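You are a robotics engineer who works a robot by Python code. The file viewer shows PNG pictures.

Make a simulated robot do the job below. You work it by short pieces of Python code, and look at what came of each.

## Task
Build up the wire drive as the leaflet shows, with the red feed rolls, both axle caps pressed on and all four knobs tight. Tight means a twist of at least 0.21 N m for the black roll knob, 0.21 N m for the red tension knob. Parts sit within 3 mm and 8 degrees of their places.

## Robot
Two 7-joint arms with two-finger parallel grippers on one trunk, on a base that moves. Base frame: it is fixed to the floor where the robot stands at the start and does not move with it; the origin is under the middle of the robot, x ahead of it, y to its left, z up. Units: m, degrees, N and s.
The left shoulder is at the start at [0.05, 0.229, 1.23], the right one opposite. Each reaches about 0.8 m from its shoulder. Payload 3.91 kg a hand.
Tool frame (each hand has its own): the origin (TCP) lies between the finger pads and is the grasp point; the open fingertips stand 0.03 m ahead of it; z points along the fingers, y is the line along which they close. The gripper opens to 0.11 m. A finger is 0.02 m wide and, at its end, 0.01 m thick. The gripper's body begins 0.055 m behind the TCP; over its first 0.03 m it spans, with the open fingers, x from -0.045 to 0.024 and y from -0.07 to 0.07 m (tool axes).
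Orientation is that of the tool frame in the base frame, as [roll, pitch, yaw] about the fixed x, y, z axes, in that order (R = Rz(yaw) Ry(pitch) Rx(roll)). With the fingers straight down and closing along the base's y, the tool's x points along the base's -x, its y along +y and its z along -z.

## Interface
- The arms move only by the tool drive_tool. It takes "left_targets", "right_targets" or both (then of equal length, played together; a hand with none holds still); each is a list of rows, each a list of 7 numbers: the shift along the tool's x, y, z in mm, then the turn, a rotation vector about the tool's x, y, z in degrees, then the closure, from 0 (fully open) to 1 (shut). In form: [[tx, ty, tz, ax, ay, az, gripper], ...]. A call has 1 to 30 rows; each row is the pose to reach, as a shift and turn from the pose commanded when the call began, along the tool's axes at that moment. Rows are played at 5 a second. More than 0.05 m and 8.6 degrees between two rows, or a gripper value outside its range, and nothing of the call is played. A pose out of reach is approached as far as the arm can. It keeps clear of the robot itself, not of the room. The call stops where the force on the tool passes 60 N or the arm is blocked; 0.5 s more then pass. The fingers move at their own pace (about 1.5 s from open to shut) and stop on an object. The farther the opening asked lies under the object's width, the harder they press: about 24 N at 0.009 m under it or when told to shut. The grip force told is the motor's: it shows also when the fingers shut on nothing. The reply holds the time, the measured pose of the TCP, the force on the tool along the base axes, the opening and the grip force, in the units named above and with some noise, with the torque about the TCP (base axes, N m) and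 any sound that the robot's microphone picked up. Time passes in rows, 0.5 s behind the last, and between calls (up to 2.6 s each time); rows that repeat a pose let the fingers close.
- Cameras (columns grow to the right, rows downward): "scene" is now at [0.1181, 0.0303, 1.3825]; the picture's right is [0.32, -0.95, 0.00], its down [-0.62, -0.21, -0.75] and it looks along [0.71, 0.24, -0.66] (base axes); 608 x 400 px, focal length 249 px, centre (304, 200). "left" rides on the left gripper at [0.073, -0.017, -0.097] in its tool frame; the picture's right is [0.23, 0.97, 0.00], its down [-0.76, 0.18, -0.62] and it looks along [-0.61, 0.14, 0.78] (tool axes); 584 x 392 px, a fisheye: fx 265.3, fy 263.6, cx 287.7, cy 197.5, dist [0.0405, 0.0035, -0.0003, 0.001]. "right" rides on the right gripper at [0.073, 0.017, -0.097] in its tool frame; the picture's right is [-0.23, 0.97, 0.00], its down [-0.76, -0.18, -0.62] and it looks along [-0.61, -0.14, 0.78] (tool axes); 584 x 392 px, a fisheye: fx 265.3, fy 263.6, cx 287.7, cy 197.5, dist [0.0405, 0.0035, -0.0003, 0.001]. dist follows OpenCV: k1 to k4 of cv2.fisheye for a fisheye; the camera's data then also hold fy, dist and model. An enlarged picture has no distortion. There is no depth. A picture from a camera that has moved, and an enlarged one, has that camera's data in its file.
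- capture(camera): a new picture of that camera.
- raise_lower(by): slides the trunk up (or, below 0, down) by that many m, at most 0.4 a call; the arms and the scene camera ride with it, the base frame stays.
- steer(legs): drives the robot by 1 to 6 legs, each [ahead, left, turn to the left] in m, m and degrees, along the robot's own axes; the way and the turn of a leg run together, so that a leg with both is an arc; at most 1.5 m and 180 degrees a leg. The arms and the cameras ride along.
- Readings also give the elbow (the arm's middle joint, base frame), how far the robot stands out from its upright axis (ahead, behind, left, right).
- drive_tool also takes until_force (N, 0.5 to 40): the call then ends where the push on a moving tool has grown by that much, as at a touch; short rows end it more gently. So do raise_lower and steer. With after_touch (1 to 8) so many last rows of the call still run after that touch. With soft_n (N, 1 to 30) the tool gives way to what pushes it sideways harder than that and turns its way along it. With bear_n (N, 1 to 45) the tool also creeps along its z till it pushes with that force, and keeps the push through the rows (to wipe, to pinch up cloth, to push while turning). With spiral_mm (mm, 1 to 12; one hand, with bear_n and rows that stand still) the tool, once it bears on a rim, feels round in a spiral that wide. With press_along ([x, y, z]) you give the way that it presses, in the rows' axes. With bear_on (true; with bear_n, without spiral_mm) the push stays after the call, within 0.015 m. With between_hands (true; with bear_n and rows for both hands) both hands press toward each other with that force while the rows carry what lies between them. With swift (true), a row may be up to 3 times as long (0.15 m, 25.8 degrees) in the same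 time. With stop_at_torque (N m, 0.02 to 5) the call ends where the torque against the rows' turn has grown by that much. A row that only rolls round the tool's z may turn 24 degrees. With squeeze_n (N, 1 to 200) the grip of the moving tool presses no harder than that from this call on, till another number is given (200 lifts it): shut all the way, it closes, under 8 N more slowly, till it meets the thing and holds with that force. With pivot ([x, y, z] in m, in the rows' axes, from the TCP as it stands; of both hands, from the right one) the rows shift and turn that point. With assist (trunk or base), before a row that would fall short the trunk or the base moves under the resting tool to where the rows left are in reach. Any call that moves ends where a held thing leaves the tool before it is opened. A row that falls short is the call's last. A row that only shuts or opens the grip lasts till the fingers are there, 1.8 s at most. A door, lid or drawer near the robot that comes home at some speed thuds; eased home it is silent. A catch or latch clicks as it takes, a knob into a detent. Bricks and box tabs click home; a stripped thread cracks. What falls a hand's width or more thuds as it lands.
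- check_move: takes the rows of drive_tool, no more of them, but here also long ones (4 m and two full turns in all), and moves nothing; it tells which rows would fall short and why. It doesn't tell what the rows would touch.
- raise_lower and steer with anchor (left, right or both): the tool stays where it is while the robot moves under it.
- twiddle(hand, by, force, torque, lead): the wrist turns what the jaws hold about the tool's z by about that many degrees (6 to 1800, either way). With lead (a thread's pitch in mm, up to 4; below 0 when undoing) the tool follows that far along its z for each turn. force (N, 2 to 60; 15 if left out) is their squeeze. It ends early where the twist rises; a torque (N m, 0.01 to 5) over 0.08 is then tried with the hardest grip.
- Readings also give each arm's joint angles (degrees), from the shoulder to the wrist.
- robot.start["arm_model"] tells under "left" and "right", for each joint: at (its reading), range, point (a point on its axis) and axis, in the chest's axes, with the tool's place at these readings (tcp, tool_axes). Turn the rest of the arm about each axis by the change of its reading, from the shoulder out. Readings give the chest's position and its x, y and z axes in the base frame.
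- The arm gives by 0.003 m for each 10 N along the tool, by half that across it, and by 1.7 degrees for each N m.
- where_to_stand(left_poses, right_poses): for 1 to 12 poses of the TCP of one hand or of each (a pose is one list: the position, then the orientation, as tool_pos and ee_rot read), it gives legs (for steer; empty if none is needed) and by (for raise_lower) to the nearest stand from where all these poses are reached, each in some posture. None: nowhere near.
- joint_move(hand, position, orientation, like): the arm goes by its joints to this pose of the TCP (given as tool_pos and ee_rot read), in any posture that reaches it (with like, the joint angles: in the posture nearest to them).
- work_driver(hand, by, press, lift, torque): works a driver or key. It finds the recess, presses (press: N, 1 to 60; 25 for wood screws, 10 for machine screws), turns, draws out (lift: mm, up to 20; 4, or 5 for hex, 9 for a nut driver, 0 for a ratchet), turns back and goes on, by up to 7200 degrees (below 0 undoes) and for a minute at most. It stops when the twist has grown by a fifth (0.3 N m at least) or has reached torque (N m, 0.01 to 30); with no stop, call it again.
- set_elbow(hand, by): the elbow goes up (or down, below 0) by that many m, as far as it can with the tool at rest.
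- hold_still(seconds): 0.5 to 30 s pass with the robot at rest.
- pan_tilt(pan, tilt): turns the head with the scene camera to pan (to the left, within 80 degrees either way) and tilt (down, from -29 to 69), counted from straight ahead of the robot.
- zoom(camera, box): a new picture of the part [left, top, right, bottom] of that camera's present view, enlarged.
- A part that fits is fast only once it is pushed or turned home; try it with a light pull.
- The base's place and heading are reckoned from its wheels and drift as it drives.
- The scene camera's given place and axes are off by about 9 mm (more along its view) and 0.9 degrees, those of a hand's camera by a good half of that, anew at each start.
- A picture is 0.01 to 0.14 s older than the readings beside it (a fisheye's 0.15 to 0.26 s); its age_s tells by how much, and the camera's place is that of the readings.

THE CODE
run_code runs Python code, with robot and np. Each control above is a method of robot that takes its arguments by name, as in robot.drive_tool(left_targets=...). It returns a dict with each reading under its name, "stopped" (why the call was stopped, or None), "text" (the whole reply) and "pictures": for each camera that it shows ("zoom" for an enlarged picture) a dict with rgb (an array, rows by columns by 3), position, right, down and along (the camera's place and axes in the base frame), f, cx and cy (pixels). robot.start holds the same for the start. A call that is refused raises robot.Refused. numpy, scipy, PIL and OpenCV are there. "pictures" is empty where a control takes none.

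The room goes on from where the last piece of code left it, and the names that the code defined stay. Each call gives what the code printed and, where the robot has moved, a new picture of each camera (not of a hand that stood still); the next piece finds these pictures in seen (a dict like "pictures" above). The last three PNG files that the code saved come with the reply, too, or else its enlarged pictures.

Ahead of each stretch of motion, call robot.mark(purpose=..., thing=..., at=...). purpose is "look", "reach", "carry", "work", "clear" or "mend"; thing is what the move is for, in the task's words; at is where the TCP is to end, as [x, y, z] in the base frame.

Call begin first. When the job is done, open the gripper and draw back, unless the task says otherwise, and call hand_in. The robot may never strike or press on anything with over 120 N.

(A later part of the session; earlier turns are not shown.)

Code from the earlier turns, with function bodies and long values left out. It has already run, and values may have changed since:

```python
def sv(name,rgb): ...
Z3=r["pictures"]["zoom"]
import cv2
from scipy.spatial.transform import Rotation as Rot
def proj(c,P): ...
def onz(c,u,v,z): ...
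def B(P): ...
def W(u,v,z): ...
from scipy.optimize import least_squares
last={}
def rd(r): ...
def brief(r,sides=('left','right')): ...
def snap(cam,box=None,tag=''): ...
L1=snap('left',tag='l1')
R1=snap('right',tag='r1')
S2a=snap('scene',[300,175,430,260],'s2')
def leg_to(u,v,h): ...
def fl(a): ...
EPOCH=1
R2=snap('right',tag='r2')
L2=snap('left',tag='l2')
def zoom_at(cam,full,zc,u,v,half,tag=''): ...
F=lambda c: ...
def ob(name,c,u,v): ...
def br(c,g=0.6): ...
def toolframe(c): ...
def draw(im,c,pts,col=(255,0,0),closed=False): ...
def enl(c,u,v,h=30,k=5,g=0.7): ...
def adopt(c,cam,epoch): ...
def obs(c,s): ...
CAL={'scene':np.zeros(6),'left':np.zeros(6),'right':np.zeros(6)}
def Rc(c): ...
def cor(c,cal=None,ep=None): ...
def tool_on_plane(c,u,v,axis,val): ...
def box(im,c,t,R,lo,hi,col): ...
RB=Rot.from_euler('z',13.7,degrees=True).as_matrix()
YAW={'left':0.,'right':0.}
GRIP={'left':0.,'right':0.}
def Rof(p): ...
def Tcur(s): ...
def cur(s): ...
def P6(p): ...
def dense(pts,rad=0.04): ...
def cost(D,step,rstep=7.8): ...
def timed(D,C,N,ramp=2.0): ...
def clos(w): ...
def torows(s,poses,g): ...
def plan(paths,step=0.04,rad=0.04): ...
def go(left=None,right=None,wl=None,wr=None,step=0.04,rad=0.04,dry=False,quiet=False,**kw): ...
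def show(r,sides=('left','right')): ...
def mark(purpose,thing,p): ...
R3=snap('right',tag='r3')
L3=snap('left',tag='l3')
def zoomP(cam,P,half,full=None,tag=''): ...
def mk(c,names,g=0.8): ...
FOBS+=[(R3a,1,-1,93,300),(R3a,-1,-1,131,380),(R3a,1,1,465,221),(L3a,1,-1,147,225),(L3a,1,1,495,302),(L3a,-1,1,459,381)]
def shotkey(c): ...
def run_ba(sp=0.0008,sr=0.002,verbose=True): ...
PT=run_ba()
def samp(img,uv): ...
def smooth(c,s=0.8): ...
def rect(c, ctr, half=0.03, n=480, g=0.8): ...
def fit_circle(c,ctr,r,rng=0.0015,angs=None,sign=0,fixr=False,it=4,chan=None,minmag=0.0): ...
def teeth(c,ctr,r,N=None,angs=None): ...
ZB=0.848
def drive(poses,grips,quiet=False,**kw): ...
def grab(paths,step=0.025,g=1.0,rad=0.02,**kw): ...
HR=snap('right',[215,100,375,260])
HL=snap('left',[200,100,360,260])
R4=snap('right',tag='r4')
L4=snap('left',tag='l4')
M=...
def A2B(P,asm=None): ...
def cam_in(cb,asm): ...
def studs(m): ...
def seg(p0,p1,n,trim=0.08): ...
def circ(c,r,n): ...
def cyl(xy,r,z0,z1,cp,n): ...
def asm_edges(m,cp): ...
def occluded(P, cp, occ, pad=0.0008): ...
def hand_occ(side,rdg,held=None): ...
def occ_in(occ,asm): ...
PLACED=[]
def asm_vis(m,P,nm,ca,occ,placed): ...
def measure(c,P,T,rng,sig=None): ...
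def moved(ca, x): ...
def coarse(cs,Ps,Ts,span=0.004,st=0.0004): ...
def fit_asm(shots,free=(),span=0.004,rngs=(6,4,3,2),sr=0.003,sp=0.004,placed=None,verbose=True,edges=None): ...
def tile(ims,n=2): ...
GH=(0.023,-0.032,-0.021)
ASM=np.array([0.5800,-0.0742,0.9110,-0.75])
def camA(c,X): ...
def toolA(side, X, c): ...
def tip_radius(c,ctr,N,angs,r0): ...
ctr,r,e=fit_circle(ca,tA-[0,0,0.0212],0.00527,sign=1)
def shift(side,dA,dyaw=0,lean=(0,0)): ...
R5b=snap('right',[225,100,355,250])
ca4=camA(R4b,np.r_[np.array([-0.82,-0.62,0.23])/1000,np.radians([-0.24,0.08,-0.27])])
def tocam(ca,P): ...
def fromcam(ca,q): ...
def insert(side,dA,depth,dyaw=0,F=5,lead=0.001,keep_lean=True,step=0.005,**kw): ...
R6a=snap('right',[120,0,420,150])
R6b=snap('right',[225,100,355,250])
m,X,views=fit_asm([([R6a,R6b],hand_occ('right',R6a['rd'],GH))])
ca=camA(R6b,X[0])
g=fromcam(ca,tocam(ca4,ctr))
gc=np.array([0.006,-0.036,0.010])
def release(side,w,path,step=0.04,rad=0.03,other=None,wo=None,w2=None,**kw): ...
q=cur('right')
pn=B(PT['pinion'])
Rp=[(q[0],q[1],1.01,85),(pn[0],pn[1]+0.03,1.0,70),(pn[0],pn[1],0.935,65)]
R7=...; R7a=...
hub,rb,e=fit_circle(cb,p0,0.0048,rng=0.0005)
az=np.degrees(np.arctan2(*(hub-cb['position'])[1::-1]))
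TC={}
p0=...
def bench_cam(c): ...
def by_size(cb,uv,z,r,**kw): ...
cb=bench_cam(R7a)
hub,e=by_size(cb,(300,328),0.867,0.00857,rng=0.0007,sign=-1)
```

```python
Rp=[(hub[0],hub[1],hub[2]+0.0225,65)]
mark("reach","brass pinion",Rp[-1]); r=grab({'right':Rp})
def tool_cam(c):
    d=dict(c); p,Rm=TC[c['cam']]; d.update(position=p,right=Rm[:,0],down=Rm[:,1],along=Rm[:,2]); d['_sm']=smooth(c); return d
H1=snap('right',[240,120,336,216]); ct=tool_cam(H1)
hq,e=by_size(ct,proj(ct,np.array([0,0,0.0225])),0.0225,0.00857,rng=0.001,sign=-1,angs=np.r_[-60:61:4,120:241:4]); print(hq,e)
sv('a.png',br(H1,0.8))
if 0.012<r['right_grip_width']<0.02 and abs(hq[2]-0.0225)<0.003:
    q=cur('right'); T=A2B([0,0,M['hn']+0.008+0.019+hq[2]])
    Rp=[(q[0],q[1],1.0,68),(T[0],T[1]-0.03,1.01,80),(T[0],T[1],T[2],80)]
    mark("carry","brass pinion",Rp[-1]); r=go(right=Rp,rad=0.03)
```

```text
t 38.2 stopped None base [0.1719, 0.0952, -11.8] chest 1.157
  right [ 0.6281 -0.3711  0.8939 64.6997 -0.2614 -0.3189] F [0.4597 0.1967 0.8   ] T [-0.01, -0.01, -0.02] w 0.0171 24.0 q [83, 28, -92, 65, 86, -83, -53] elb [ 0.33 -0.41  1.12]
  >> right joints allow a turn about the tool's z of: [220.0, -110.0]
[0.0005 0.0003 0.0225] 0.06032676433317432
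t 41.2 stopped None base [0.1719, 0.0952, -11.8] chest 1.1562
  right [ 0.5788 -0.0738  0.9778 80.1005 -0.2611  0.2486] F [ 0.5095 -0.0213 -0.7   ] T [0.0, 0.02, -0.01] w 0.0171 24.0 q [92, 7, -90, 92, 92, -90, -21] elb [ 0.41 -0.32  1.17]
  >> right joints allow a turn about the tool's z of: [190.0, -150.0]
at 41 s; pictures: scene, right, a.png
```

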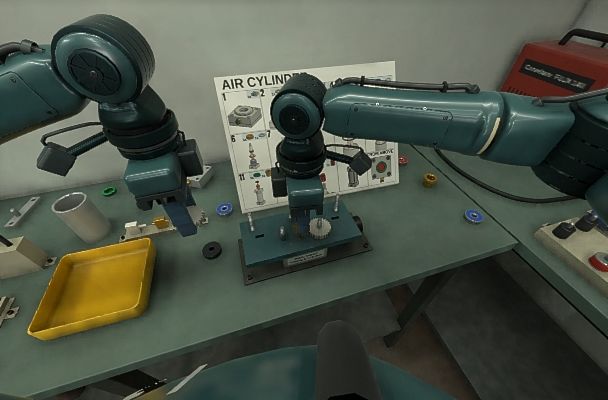

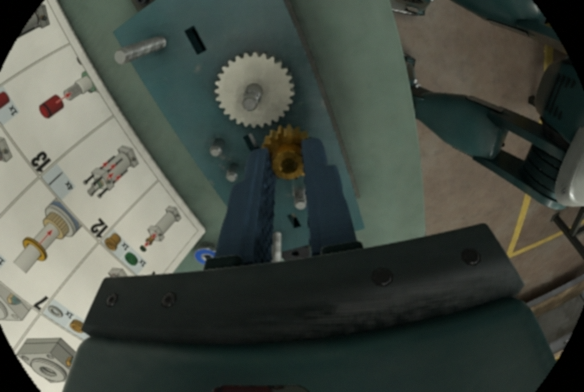

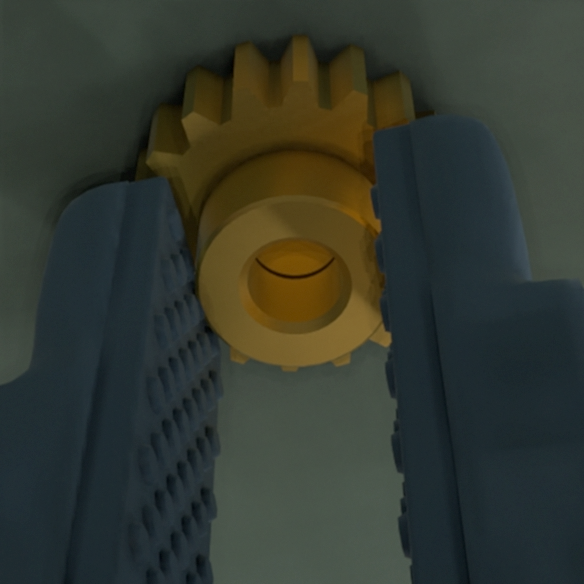

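```python
PLACED.append(('c',0.006,-0.036,0.0232,0,0.010))
def look_asm(side,held,boxes=None,span=0.004,**kw):
    boxes=boxes or ([[90,0,330,200],[215,50,375,260]] if side=='right' else [[245,0,485,200],[200,50,360,260]])
    cs=[snap(side,b) for b in boxes]; m,X,views=fit_asm([(cs,hand_occ(side,cs[0]['rd'],held))],span=span,**kw); return cs,X[0],views
cs,X8,views=look_asm('right',(0.0155,-0.042,-0.022))
H2=snap('right',[240,105,336,201]); G2=snap('right',[205,42,305,142])
ca=camA(H2,X8); ct=tool_cam(H2)
hq,e=by_size(ct,proj(ct,hq),hq[2],0.00506,rng=0.0005,sign=0); print(hq,e)
hq2,e=by_size(ct,proj(ct,hq),hq[2],0.00857,rng=0.0003,sign=0,angs=np.r_[-60:61:4,120:241:4]); print(hq2,e)
hA=fromcam(ca,tocam(ct,hq)); print('hub top in A',hA,fromcam(ca,tocam(ct,hq2)))
cg=camA(G2,X8); print('gear',teeth(cg,[0.006,-0.036,0.010],0.022,28))
sv('a.png',tile(views+[rect(ca,hA-[0,0,0.009],0.02,584,0.5),rect(cg,[0.006,-0.036,0.010],0.03,584)]))
```

```text
shot right [ 1.13 -0.81 -0.96] [ 0.06 -0.1   0.08] sd [0.14 0.11 0.08] n 343
median px 0.24482924928283825
[-0.0027 -0.0004  0.0272] 0.05875194963342354
[0.0004 0.0003 0.0224] 0.023566397743364324
hub top in A [0.0007 0.0025 0.0388] [-0.0005 -0.0005  0.0436]
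gear (28, np.float64(-0.3116510041573716))
at 41 s; pictures: a.png
```

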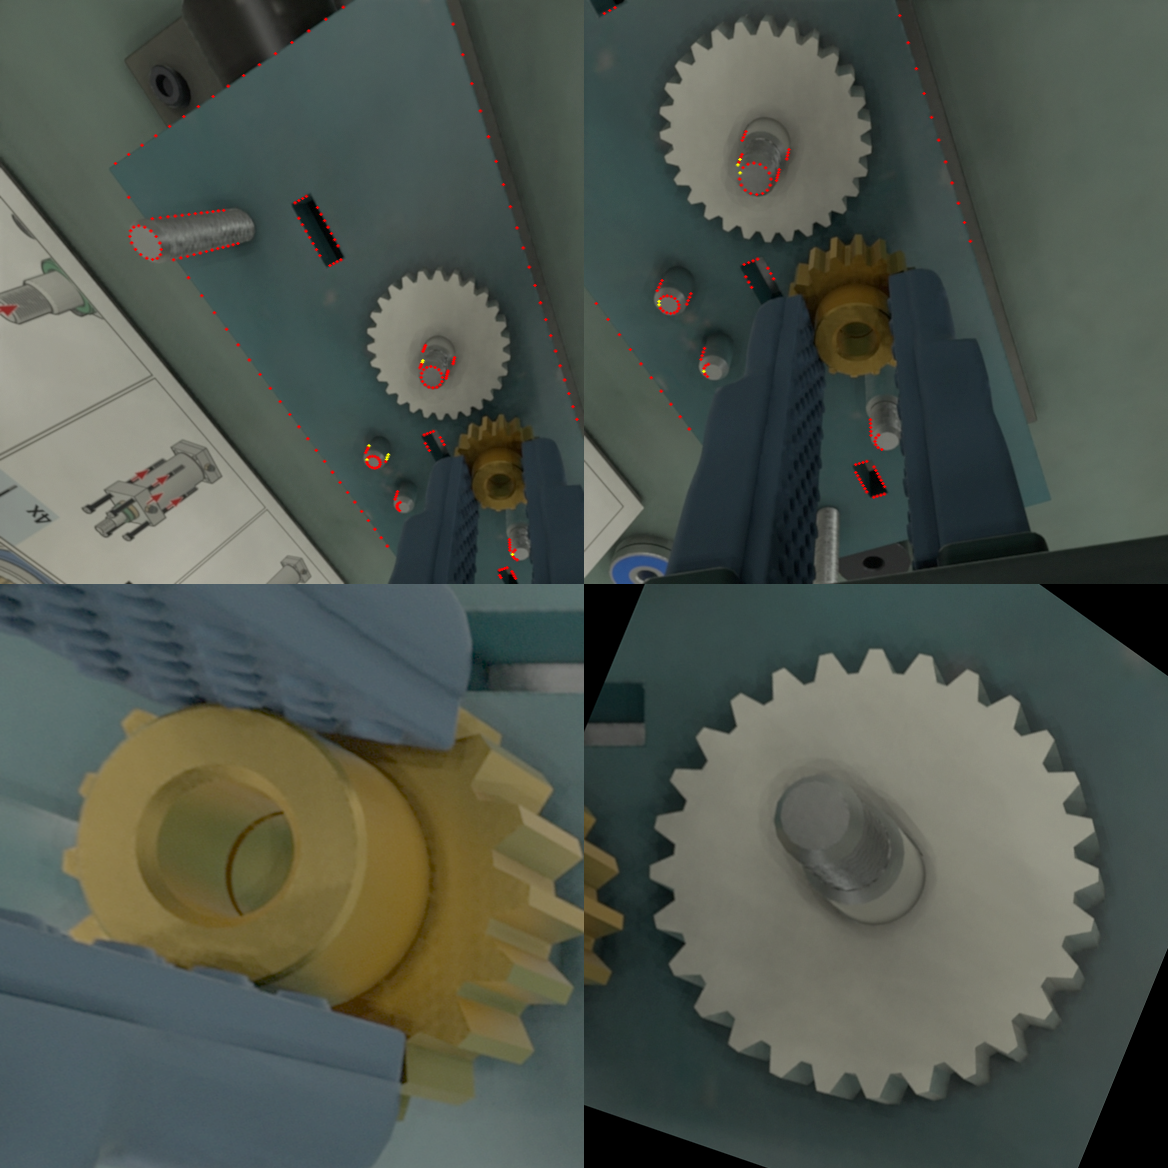

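```python
def gear_outline(c,N,rt,rr,ph,tw=0.0006,rw=0.0016):
    pts=[]
    for k in range(N):
        a=np.radians(ph+360*k/N)
        for r_,o in ((rr,-rw/rr),(rt,-tw/rt),(rt,tw/rt),(rr,rw/rr)): pts.append(np.array(c)+r_*np.array([np.cos(a+o),np.sin(a+o),0]))
    return np.array(pts)
def poly_samples(V,n=2):
    S=[seg(V[i],V[(i+1)%len(V)],n,0.25) for i in range(len(V))]; return np.vstack([s[0] for s in S]),np.vstack([s[1] for s in S])
def fit_edges(cams,fn,x0,prior,rngs=(6,4,3,2),verbose=True):
    """fn(x,cam)->(P,T): the same samples for every x"""
    x=np.array(x0,float); x0=x.copy(); prior=np.array(prior,float)
    for rng in rngs:
        D=[(c,)+measure(c,*fn(x,c),rng) for c in cams]
        def f(y):
            return np.concatenate([((proj(c,fn(y,c)[0])-q)*n).sum(1)*w/0.7 for c,q,n,w in D]+[(y-x0)/prior])
        s=least_squares(f,x,loss='soft_l1' if rng>3 else 'cauchy',x_scale=prior,max_nfev=20); x=s.x
    sd=np.sqrt(np.diag(np.linalg.inv(s.jac.T@s.jac))); views=[]
    for c in cams:
        im=br(c,0.6).copy()
        for p in proj(c,fn(x,c)[0]): cv2.circle(im,tuple(np.round(p*16).astype(int)),14,(255,0,0),-1,cv2.LINE_AA,4)
        views.append(im)
    if verbose: print('fit',x,'sd',sd,'median px',round(float(np.median(np.abs(s.fun))*0.7),2))
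    return x,views
def arc(c,r,angs):
    a=np.radians(np.asarray(angs,float)); return np.array(c)+r*np.stack([np.cos(a),np.sin(a),0*a],1),np.stack([-np.sin(a),np.cos(a),0*a],1)
def cat(*E): return np.vstack([e[0] for e in E]),np.vstack([e[1] for e in E])
def pin_fn(x,c):
    ctr=x[:3]; V=gear_outline(ctr+[0,0,0.009],18,0.0155,0.013,x[3]); P,T=poly_samples(V); k=np.repeat(np.arange(18),8); vis=np.isin(k,[0,1,2,17,16])
    return cat(arc(ctr,0.00857,np.r_[-60:61:5,120:241:5]),arc(ctr,0.00506,np.r_[0:360:6]),(P[vis],T[vis]))
c1=tool_cam(H1); ph=teeth(c1,hq2+[0,0,0.009],0.0145,18,angs=np.arange(-50,50,0.5))[1]; print(ph)
x,views=fit_edges([c1,ct],pin_fn,[*hq2,ph],[0.001,0.001,0.002,5])
sv('a.png',tile(views))
```

```text
-4.44307147639893
fit [ 0.0001  0.0002  0.0231 -5.1781] sd [0.0001 0.     0.0001 0.1177] median px 0.22
at 41 s; pictures: a.png
```

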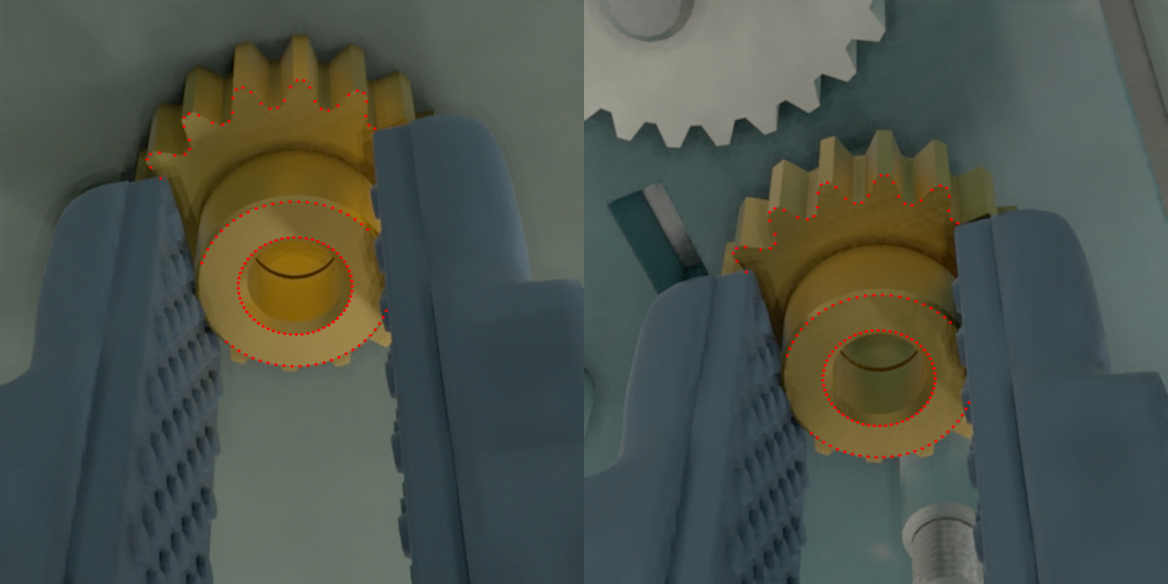

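```python
def t2A(ca,ct,q): return fromcam(ca,tocam(ct,np.asarray(q,float)))
def dirA(ca,ct,q,ang):
    e=t2A(ca,ct,np.asarray(q)+0.01*np.array([np.cos(np.radians(ang)),np.sin(np.radians(ang)),0]))-t2A(ca,ct,q); return np.degrees(np.arctan2(e[1],e[0]))
def wrap(a,p): return (a+p/2)%p-p/2
hq=x[:3]; bot=t2A(ca,ct,hq+[0,0,0.019]); ang=dirA(ca,ct,hq,x[3]); print('bottom',bot,'top',t2A(ca,ct,hq),'tooth',ang)
gph=-0.31; line=np.degrees(np.arctan2(-36,6)); gap=wrap(gph+180/28-(line+180),360/28); want=line-gap*28/18
dy=wrap(want-ang,20); print(gap,want,dy)
c0=cur('right'); p=shift('right',[-bot[0],-bot[1],-0.003],dy,c0[4:]); depth=bot[2]+0.001
P=[(c0+p)/2,p]+[p-np.array([0,0,(depth-0.003)*(k+1)/5,0,0,0]) for k in range(5)]
mark("carry","brass pinion",P[-1]); r=drive({'right':np.array(P)},{'right':1.0},until_force=5); print((c0[2]-cur('right')[2])*1000,depth*1000)
H3=snap('right',[225,85,345,205]); sv('a.png',br(H3,0.6))
```

```text
bottom [-0.0003 -0.0001  0.0239] top [-0.0003 -0.0002  0.0429] tooth -93.89583517666647
-3.3437507794541776 -75.33628769060122 -1.4404525139347584
t 43.4 stopped stopped in row 7 (right hand): the force on the tool changed by as much as was asked; the commanded pose now lies on the row's line, as far along as the tool got base [0.1719, 0.0952, -11.8] chest 1.1561
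  right [ 0.58   -0.0745  0.9558 78.8003 -0.1573  0.235 ] F [ 0.1706 -0.1445 -0.2   ] T [-0.03, -0.01, 0.03] w 0.0171 24.1 q [90, 7, -92, 92, 90, -88, -19] elb [ 0.41 -0.32  1.15]
  >> right joints allow a turn about the tool's z of: [190.0, -150.0]
  >> stopped in row 7 (right hand): the force on the tool changed by as much as was asked; the commanded pose now lies on the row's line, as far along as the tool got
22.00000000000002 24.874855593366842
at 43 s; pictures: scene, right, a.png
```

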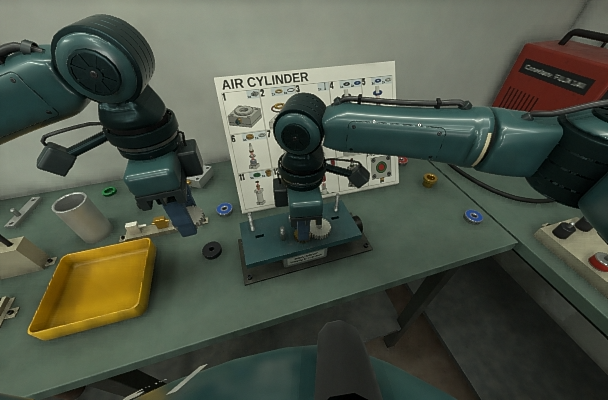

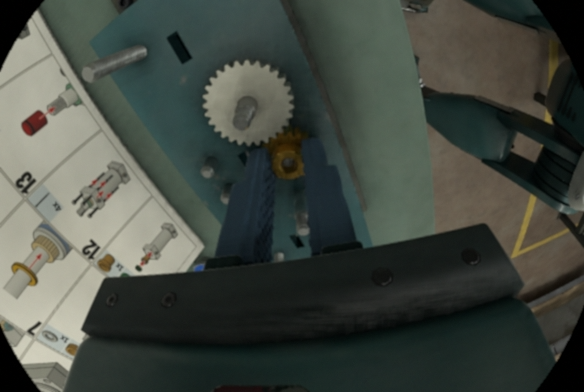

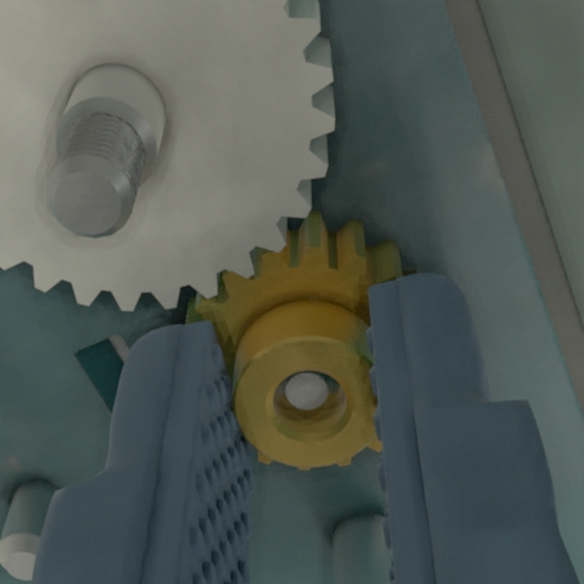

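```python
cs,X9,_=look_asm('right',(0.0155,-0.042,-0.022)); print('pinion bottom',t2A(camA(H3,X9),tool_cam(H3),hq+[0,0,0.019]))
PLACED+= [('c',0,0,0.0156,0,0.010),('c',0,0,0.009,0.010,0.019)]
ASM[2]=0.912
q=cur('right'); T=A2B([M['ag'],M['bg'],M['hg']+0.007+0.0305])
Rp=[(q[0],q[1],1.02,q[3]),(0.50,-0.28,1.06,55)]
mark("clear","brass pinion",Rp[-1]); r=release('right',0.026,Rp)
Lp=[(T[0],T[1]+0.02,1.03,-90),(*T,-90)]
if go(left=Lp,dry=True):
    mark("carry","white gear",Lp[-1]); r=go(left=Lp,step=0.035)
    cs,X,views=look_asm('left',GH); sv('a.png',tile(views))
```

```text
shot right [-0.45 -0.02 -2.5 ] [ 0.05 -0.24  0.14] sd [0.13 0.11 0.08] n 276
median px 0.34626216206384347
pinion bottom [-0.0004  0.      0.0004]
t 46.1 stopped None base [0.172, 0.0953, -11.8] chest 1.1578
  right [ 0.4986 -0.2805  1.0571 54.8999  0.1393  0.0243] F [-0.3364 -0.5356 -0.3   ] T [0.0, 0.06, -0.02] w 0.0261 0.0 q [98, 44, -83, 109, 100, -100, -15] elb [ 0.26 -0.46  1.19]
  >> right joints allow a turn about the tool's z of: [190.0, -150.0]
7 rows: every row is in reach
t 48.0 stopped None base [0.1719, 0.0952, -11.8] chest 1.1656
  left [  0.5857  -0.0371   0.9848 -90.      -0.      -0.1   ] F [-0.7226 -0.8531 -0.6   ] T [0.0, 0.01, 0.02] w 0.0411 24.0 q [81, 32, -79, 112, 86, -99, 15] elb [0.64 0.25 1.13]
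  >> left joints allow a turn about the tool's z of: [180.0, -160.0]
shot left [-0.59 -0.66  0.2 ] [ 0.08 -0.16  0.02] sd [0.4  0.3  0.19] n 182
median px 0.3232092306620402
at 48 s; pictures: scene, right, left, a.png
```

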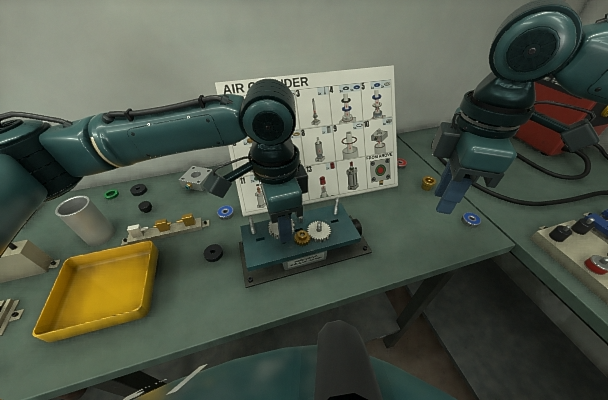

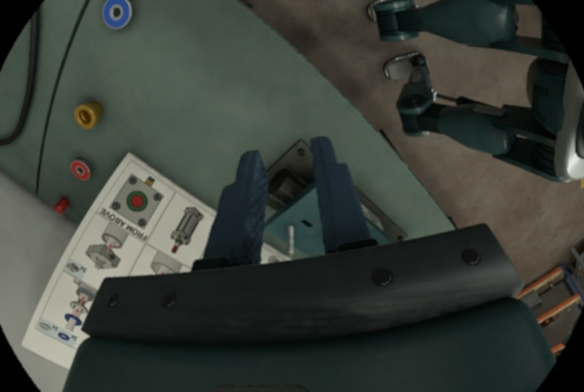

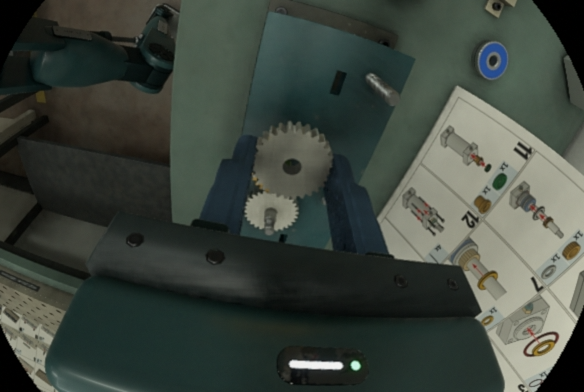

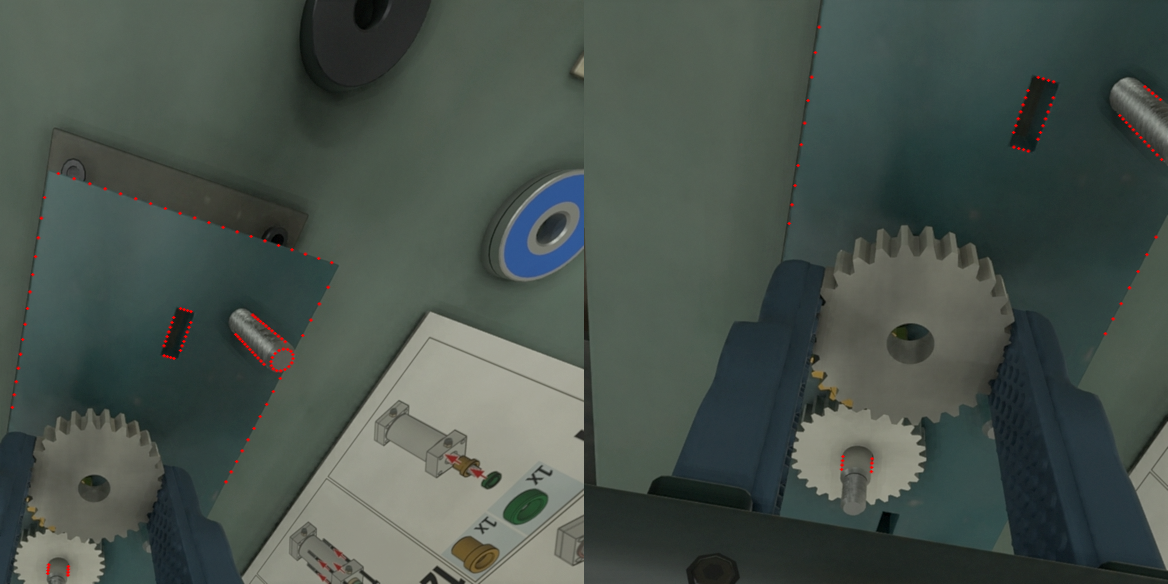

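```python
def hand_occ(side,rdg,held=None):
    t=B(rdg[side+'_tool_pos']); R=RB.T@Rot.from_euler('xyz',rdg[side+'_ee_rot'],degrees=True).as_matrix(); yaw=np.degrees(np.arctan2(R[1,0],R[0,0])); w=float(rdg[side+'_grip_width'])/2
    o=[('b',t[0],t[1],yaw,0.0245,0.06,t[2]+0.0545,t[2]+0.11)]
    for sg in (-1,1):
        q=t+R[:,1]*sg*(w+0.007); o.append(('b',q[0],q[1],yaw,0.011,0.0085,t[2]-0.031,t[2]+0.055))
    if held is not None:
        for h in (held if isinstance(held,list) else [held]):
            if len(h)==3: o.append(('c',t[0],t[1],h[0]+0.001,t[2]+h[1],t[2]+h[2]))
            else: q=t+R@np.array([h[0],h[1],0]); o.append(('b',q[0],q[1],yaw,h[2]+0.001,h[3]+0.001,t[2]+h[4],t[2]+h[5]))
    return o
cs,X,views=look_asm('left',GH,boxes=[[240,0,420,150],[215,100,365,260]])
H4=snap('left',[240,112,344,216]); ct=tool_cam(H4); ca=camA(H4,X)
def gear_fn(x,c):
    P,T=poly_samples(gear_outline(x[:3],28,0.023,0.0205,x[3])); k=np.repeat(np.arange(28),8); vis=np.isin(k,[25,26,27,0,1,2,3,11,12,13,14,15,16,17])
    return cat(arc(x[:3],0.005265,np.r_[0:360:6]),(P[vis],T[vis]))
g0,e=by_size(ct,proj(ct,np.array([0,0,0.0205])),0.0205,0.005265,sign=1); ph=teeth(ct,g0,0.022,28,angs=np.arange(135,225,0.5))[1]; print(g0,ph)
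xg,v=fit_edges([ct],gear_fn,[*g0,ph],[0.001,0.001,0.002,5])
S5=snap('scene',[275,212,335,252]); S5a=snap('scene',[230,190,380,290])
m,XS,vs=fit_asm([([S5a,S5],hand_occ('left',last,GH))]); cS=camA(S5,XS[0])
im=br(S5,0.7).copy(); draw(im,cS,gear_outline([0,0,0.010],18,0.0155,0.013,-75.34),closed=True); draw(im,cS,gear_outline([0.006,-0.036,0.010],28,0.023,0.0205,-0.31),closed=True)
sv('a.png',tile([v[0],views[1],im,vs[0]]))
```

```text
shot left [-1.01 -1.43  0.11] [ 0.32 -0.28  0.11] sd [0.26 0.24 0.14] n 136
median px 0.393914903568453
[ 0.0012 -0.0003  0.0198] -5.22460316311239
fit [ 0.0014 -0.0004  0.0195 -4.1956] sd [0.0001 0.     0.0001 0.0523] median px 0.31
shot scene [-1.92 -0.32 -0.16] [-0.03 -0.33  0.13] sd [0.42 0.5  0.41] n 338
median px 0.14731113234864546
at 48 s; pictures: a.png
```

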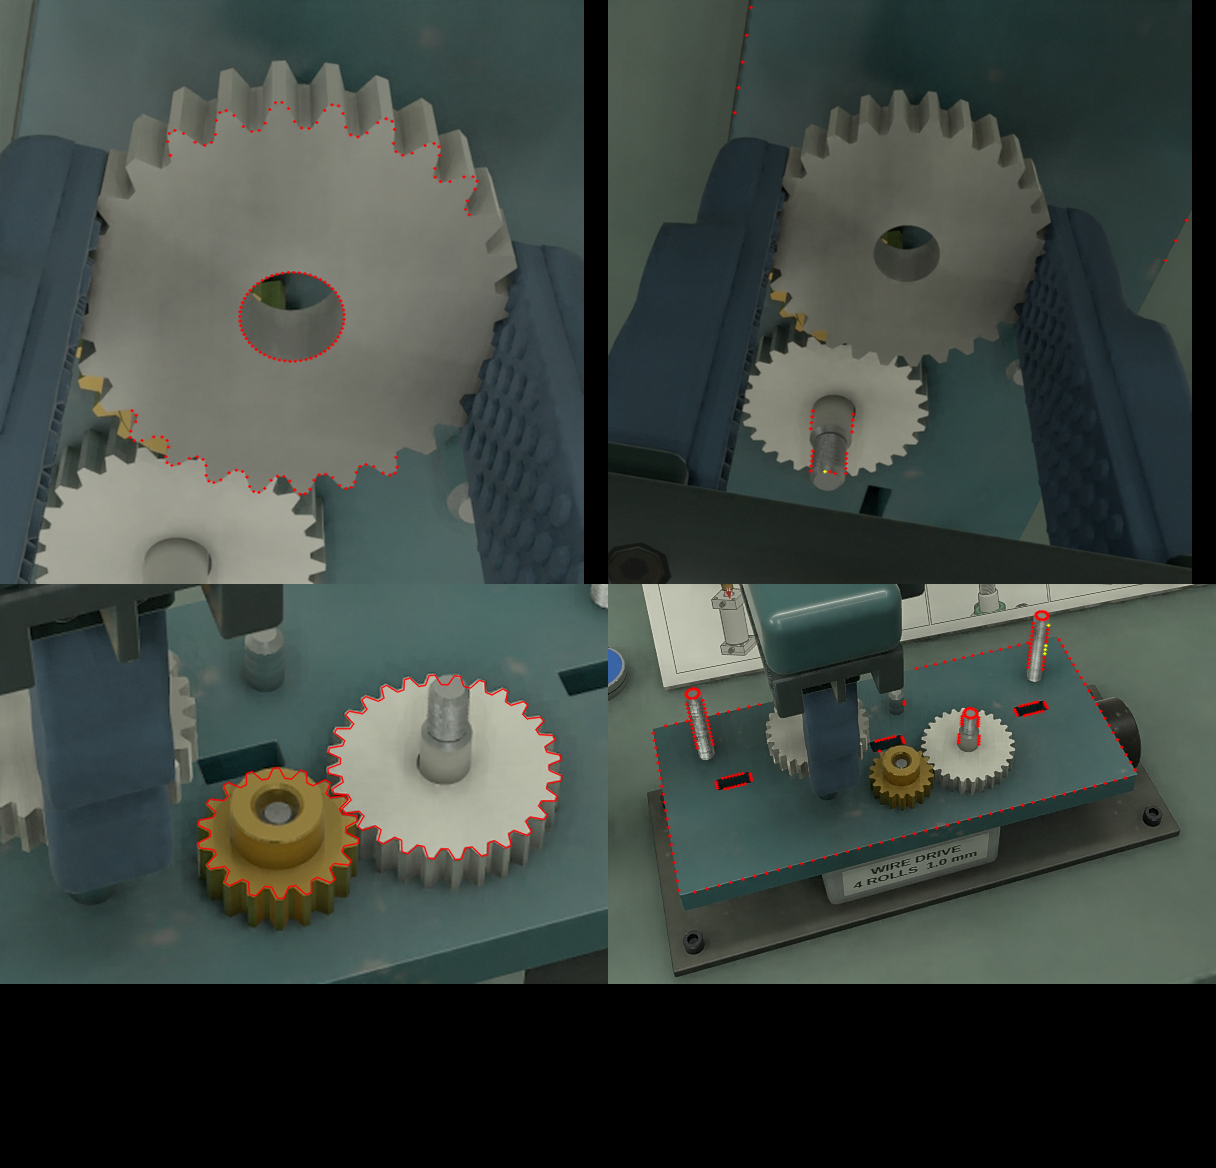

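```python
print('a',t2A(ca,ct,xg[:3]+[0,0,0.010]))
cs,X,views=look_asm('left',GH,boxes=[[240,0,420,150],[215,100,365,260],[310,55,410,125],[225,190,320,250]])
ca=camA(H4,X); bot=t2A(ca,ct,xg[:3]+[0,0,0.010]); ang=dirA(ca,ct,xg[:3],xg[3]); print('bottom',bot,'top',t2A(ca,ct,xg[:3]),ang)
line=np.degrees(np.arctan2(36,6)); tooth=wrap(-75.34-line,20); want=(line+180)-tooth*18/28+180/28
dy=wrap(want-ang,360/28); print(tooth,want,dy)
def put(side,bot,tgt,dy=0,F=5,over=0.001,lead=0.003,step=0.005,lean=None,thing='',**kw):
    c0=cur(side); p=shift(side,[tgt[0]-bot[0],tgt[1]-bot[1],-lead],dy,c0[4:] if lean is None else lean); depth=bot[2]-tgt[2]+over
    n=max(1,int(np.ceil((depth-lead)/step)))
    P=[(c0+p)/2,p]+[p-np.array([0,0,(depth-lead)*(k+1)/n,0,0,0]) for k in range(n)]
    mark("carry",thing,P[-1]); r=drive({side:np.array(P)},{side:GRIP[side]},until_force=F,**kw); print('  down %.1f mm; the seat is at %.1f'%((c0[2]-cur(side)[2])*1000,(depth-over)*1000)); return r
r=put('left',bot,(0.006,0.036,0),dy,thing='white gear')
H5=snap('left',[230,105,360,235]); sv('a.png',br(H5,0.7))
```

```text
a [0.0046 0.0379 0.0431]
shot left [-1.08 -1.44 -0.1 ] [ 0.32 -0.33  0.09] sd [0.16 0.11 0.1 ] n 235
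median px 0.4386111213885758
bottom [0.0046 0.0379 0.0429] top [0.0045 0.0378 0.0529] 95.03400501120156
4.122322208025594 264.3161849439579 2.139322789899216
t 51.0 stopped stopped in row 11 (left hand): the force on the tool changed by as much as was asked; the commanded pose now lies on the row's line, as far along as the tool got base [0.1719, 0.0952, -11.8] chest 1.1655
  left [  0.5869  -0.0381   0.9425 -88.0001  -0.0964  -0.1034] F [-3.1375  1.4853  0.9   ] T [0.0, 0.08, -0.02] w 0.0411 23.9 q [77, 32, -82, 111, 80, -95, 16] elb [0.64 0.25 1.11]
  >> left joints allow a turn about the tool's z of: [180.0, -160.0]
  >> stopped in row 11 (left hand): the force on the tool changed by as much as was asked; the commanded pose now lies on the row's line, as far along as the tool got
  down 42.3 mm; the seat is at 42.9
at 51 s; pictures: scene, left, a.png
```

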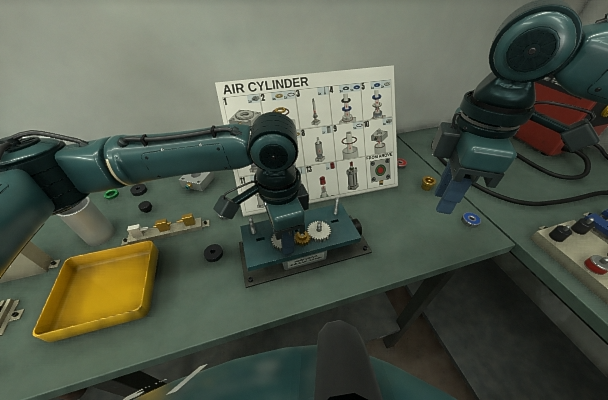

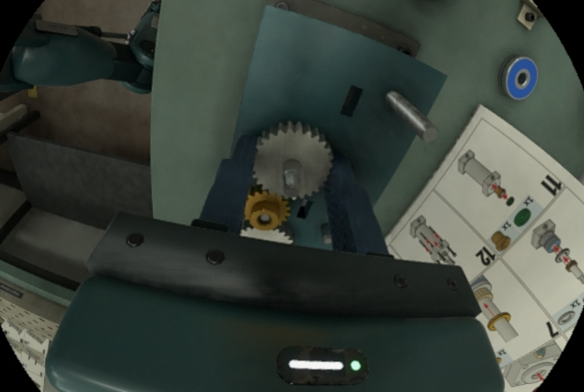

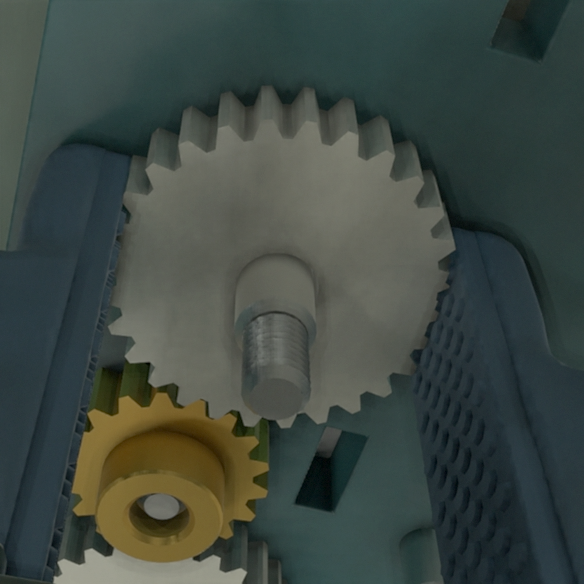

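```python
PLACED.append(('c',0.006,0.036,0.0232,0,0.010))
for z in (0.87,0.875,0.88): print('spring2',B(onz(cor(S2a),153,60,z)),B(onz(cor(adopt(Z3,'scene',0)),246,17,z)))
print({n:B(PT[n]).round(3) for n in ('cap1','cap2','bknob1','bknob2','rknob1','rknob2','spring1','redL','redR','broll1','broll2')})
TASK={'arm1':(0.632,0.617,0.879,-15),'arm2':(0.912,0.528,0.879,-11),'guideW':(0.74,0.255,0.905,-90),'guideO':(0.74,0.155,0.905,-90),'broll1':(0.645,0.104,0.879,-60),'broll2':(0.915,0.283,0.879,-30),
'cap1':(0.555,0.67,0.879,0),'cap2':(0.92,0.42,0.879,-20),'redL':(0.802,0.631,0.879,-60),'bk1':(0.83,0.255,0.882,-30),'bk2':(0.672,0.684,0.882,0),'sp1':(0.55,0.872,0.882,0),'sp2':(0.92,0.69,0.882,0),'rk1':(0.521,0.468,0.89,0),'rk2':(0.917,0.611,0.89,0),
'oR':(0.626,-0.162,1.0,-90),'oL':(0.626,0.014,1.0,-90),'gR':(0.586,-0.11,0.95,-90)}
def reach(stand,zc,side='left'):
    out={}
    sh=np.array([stand[0],stand[1],zc])+Rot.from_euler('z',stand[2],degrees=True).apply([0.05,0.229 if side=='left' else -0.229,0])
    for n,p in TASK.items():
        d=np.array([p[0],p[1],p[2]+0.19])-sh; D=np.linalg.norm(d); brg=np.degrees(np.arctan2(d[1],d[0]))-stand[2]
        out[n]=(round(D,3),int(brg+np.degrees(np.arccos(min(1,D/0.611)))))
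    return out
for st in [(0.2,0.2,-35),(0.2,0.22,-45),(0.2,0.26,-50),(0.2,0.3,-60)]: print(st,reach(st,1.16))
```

```text
spring2 [0.9366 0.6832 0.87  ] [0.9366 0.6833 0.87  ]
spring2 [0.9287 0.6773 0.875 ] [0.9287 0.6774 0.875 ]
spring2 [0.9207 0.6714 0.88  ] [0.9208 0.6716 0.88  ]
{'cap1': array([0.555, 0.67 , 0.86 ]), 'cap2': array([0.918, 0.432, 0.859]), 'bknob1': array([0.832, 0.254, 0.866]), 'bknob2': array([0.673, 0.685, 0.867]), 'rknob1': array([0.522, 0.466, 0.88 ]), 'rknob2': array([0.916, 0.611, 0.874]), 'spring1': array([0.551, 0.872, 0.867]), 'redL': array([0.802, 0.631, 0.86 ]), 'redR': array([ 0.795, -0.453,  0.86 ]), 'broll1': array([0.645, 0.104, 0.861]), 'broll2': array([0.915, 0.283, 0.858])}
(0.2, 0.2, -35) {'arm1': (np.float64(0.377), 131), 'arm2': (np.float64(0.573), 72), 'guideW': (np.float64(0.388), 69), 'guideO': (np.float64(0.425), 51), 'broll1': (np.float64(0.384), 42), 'broll2': (np.float64(0.555), 51), 'cap1': (np.float64(0.372), 147), 'cap2': (np.float64(0.559), 65), 'redL': (np.float64(0.517), 99), 'bk1': (np.float64(0.478), 60), 'bk2': (np.float64(0.451), 124), 'sp1': (np.float64(0.55), 131), 'sp2': (np.float64(0.646), 66), 'rk1': (np.float64(0.201), 142), 'rk2': (np.float64(0.606), 67), 'oR': (np.float64(0.58), -10), 'oL': (np.float64(0.429), 26), 'gR': (np.float64(0.516), 1)}
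(0.2, 0.22, -45) {'arm1': (np.float64(0.369), 146), 'arm2': (np.float64(0.553), 89), 'guideW': (np.float64(0.361), 83), 'guideO': (np.float64(0.398), 65), 'broll1': (np.float64(0.358), 54), 'broll2': (np.float64(0.529), 67), 'cap1': (np.float64(0.371), 161), 'cap2': (np.float64(0.536), 81), 'redL': (np.float64(0.503), 114), 'bk1': (np.float64(0.451), 75), 'bk2': (np.float64(0.444), 139), 'sp1': (np.float64(0.554), 143), 'sp2': (np.float64(0.632), 78), 'rk1': (np.float64(0.191), 161), 'rk2': (np.float64(0.589), 87), 'oR': (np.float64(0.558), 3), 'oL': (np.float64(0.405), 38), 'gR': (np.float64(0.494), 13)}
(0.2, 0.26, -50) {'arm1': (np.float64(0.347), 153), 'arm2': (np.float64(0.537), 96), 'guideW': (np.float64(0.357), 85), 'guideO': (np.float64(0.401), 66), 'broll1': (np.float64(0.367), 54), 'broll2': (np.float64(0.523), 71), 'cap1': (np.float64(0.347), 169), 'cap2': (np.float64(0.523), 86), 'redL': (np.float64(0.482), 121), 'bk1': (np.float64(0.446), 77), 'bk2': (np.float64(0.421), 146), 'sp1': (np.float64(0.53), 153), 'sp2': (np.float64(0.611), 82), 'rk1': (np.float64(0.171), 164), 'rk2': (np.float64(0.57), 96), 'oR': (np.float64(0.575), 2), 'oL': (np.float64(0.418), 38), 'gR': (np.float64(0.511), 13)}
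(0.2, 0.3, -60) {'arm1': (np.float64(0.335), 166), 'arm2': (np.float64(0.521), 109), 'guideW': (np.float64(0.344), 95), 'guideO': (np.float64(0.389), 76), 'broll1': (np.float64(0.359), 63), 'broll2': (np.float64(0.508), 83), 'cap1': (np.float64(0.339), 182), 'cap2': (np.float64(0.507), 99), 'redL': (np.float64(0.468), 134), 'bk1': (np.float64(0.432), 89), 'bk2': (np.float64(0.409), 159), 'sp1': (np.float64(0.524), 166), 'sp2': (np.float64(0.597), 105), 'rk1': (np.float64(0.159), 179), 'rk2': (np.float64(0.555), 110), 'oR': (np.float64(0.571), 11), 'oL': (np.float64(0.412), 47), 'gR': (np.float64(0.508), 22)}
at 51 s; pictures: none, as the robot has not moved
```

```python
def stand_now():
    x,y,th=last['robot x, y, heading']; return np.array([*B([x,y,0])[:2],th-13.7])
def before(p,st):
    # the pose to take now, so that it is p once the base stands at st
    s0=stand_now(); p=P6(p); d=Rot.from_euler('z',s0[2]-st[2],degrees=True).apply([p[0]-st[0],p[1]-st[1],0]); q=p.copy(); q[:2]=s0[:2]+d[:2]; q[3]+=s0[2]-st[2]; return q
def step_to(st):
    global EPOCH
    s0=stand_now(); r=rd(robot.steer(legs=[leg_to(*st)])); EPOCH+=1
    for s in YAW: YAW[s]+=stand_now()[2]-s0[2]; YAW[s]=cur(s)[3]
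    show(r); print('stand',stand_now()); return r
ST2=(0.195,0.20,-38)
q=cur('left'); hov=(0.628,0.618,1.03,-15)
Lp=[(q[0],q[1],1.04,q[3]),(0.58,0.30,1.05,-50),before(hov,ST2)]
if go(left=Lp,dry=True):
    mark("reach","first pressure arm",hov); r=release('left',0.053,Lp,w2=0.034)
    r=step_to(ST2)
```

```text
20 rows: every row is in reach
t 56.0 stopped None base [0.1719, 0.0952, -11.8] chest 1.1678
  left [ 0.521   0.5533  1.0297 -2.4003  0.2955 -0.1125] F [0.4809 0.7062 0.3   ] T [0.0, 0.01, 0.02] w 0.0342 0.1 q [88, 140, -80, 114, 95, -97, -3] elb [0.22 0.53 1.18]
  >> left joints allow a turn about the tool's z of: [170.0, -180.0]
t 57.8 stopped None base [0.14, 0.2399, -24.5] chest 1.1679
  left [  0.627    0.617    1.0291 -15.1003   0.141   -0.2452] F [ 0.5617 -0.6516 -0.2   ] T [0.03, 0.01, 0.02] w 0.0342 0.0 q [88, 140, -80, 114, 95, -97, -3] elb [0.33 0.66 1.18]
  right [ 0.4225 -0.191   1.0579 42.3999  0.1413 -0.0064] F [-0.654  -0.1494 -0.2   ] T [0.0, -0.01, -0.02] w 0.0261 0.0 q [97, 45, -84, 110, 98, -99, -15] elb [ 0.15 -0.31  1.2 ]
stand [  0.1928   0.1999 -38.2   ]
at 58 s; pictures: scene, right, left
```

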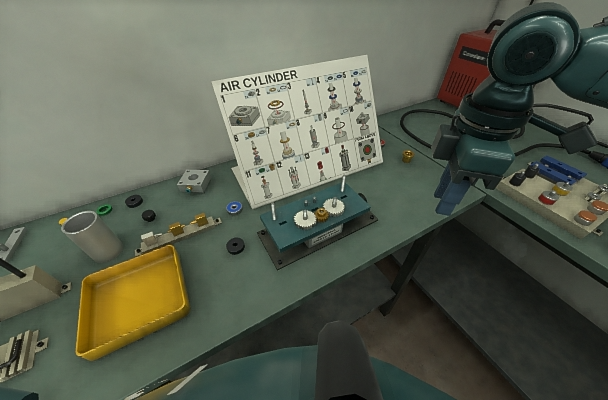

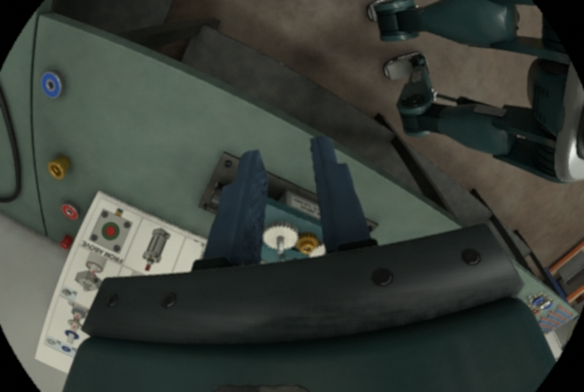

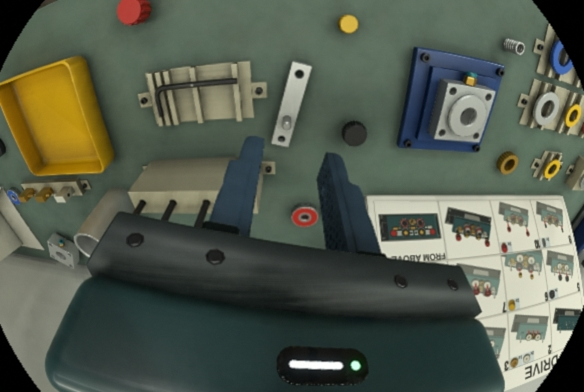

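```python
def refind(span=0.012,extra=()):
    global ASM
    full=snap('scene'); cs=[zoomP('scene',W(*A2B([0.02,0,0])),48,full)]
    occ=hand_occ('left',last)+hand_occ('right',last)+list(extra)
    m,X,v=fit_asm([(cs,occ)],span=span,rngs=(10,6,4,3,2),sp=0.01,sr=0.008); X=X[0]
    # place of the drive's middle as the camera's reading has it
    ca0=cam_in(bench_cam(cs[0]),ASM); ca1=moved(ca0,X); f=lambda P:A2B(fromcam(ca0,tocam(ca1,np.array(P,float))))
    o=f([0,0,0]); e=f([0,0.1,0])-f([0,-0.1,0]); new=np.array([*o,np.degrees(np.arctan2(-e[0],e[1]))]); print('drive',new,'was',ASM); return new,v[0]
ca0=cam_in(bench_cam(S5a),ASM); ca1=moved(ca0,XS[0]); f_=lambda P:A2B(fromcam(ca0,tocam(ca1,np.array(P,float)))); e=f_([0,0.1,0])-f_([0,-0.1,0])
SB=np.array([*f_([0,0,0]),np.degrees(np.arctan2(-e[0],e[1]))])-ASM; print('head camera bias',SB)
new,v=refind(); ASM[:2]=(new-SB)[:2]; ASM[3]=(new-SB)[3]; print(ASM)
L6=snap('left'); L6a=snap('left',[235,45,345,155]); L6b=snap('left',[330,0,560,200]); L6c=snap('left',[370,185,584,330])
cb=bench_cam(L6a)
sv('a.png',tile([br(L6a,0.9),rect(cb,(0.645,0.614,ZB+0.009),0.06,584,0.9),br(L6b,0.8),v])); sv('b.png',L6c['rgb'][::-1,::-1])
```

```text
head camera bias [-0.0005 -0.0001 -0.0015 -0.1252]
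shot scene [-2.38 -1.69  0.24] [-0.01 -0.32  0.26] sd [0.53 0.6  0.68] n 349
median px 0.1219528976762458
drive [ 0.5792 -0.0737  0.9101 -1.0117] was [ 0.58   -0.0742  0.912  -0.75  ]
[ 0.5798 -0.0737  0.912  -0.8865]
at 58 s; pictures: a.png, b.png
```

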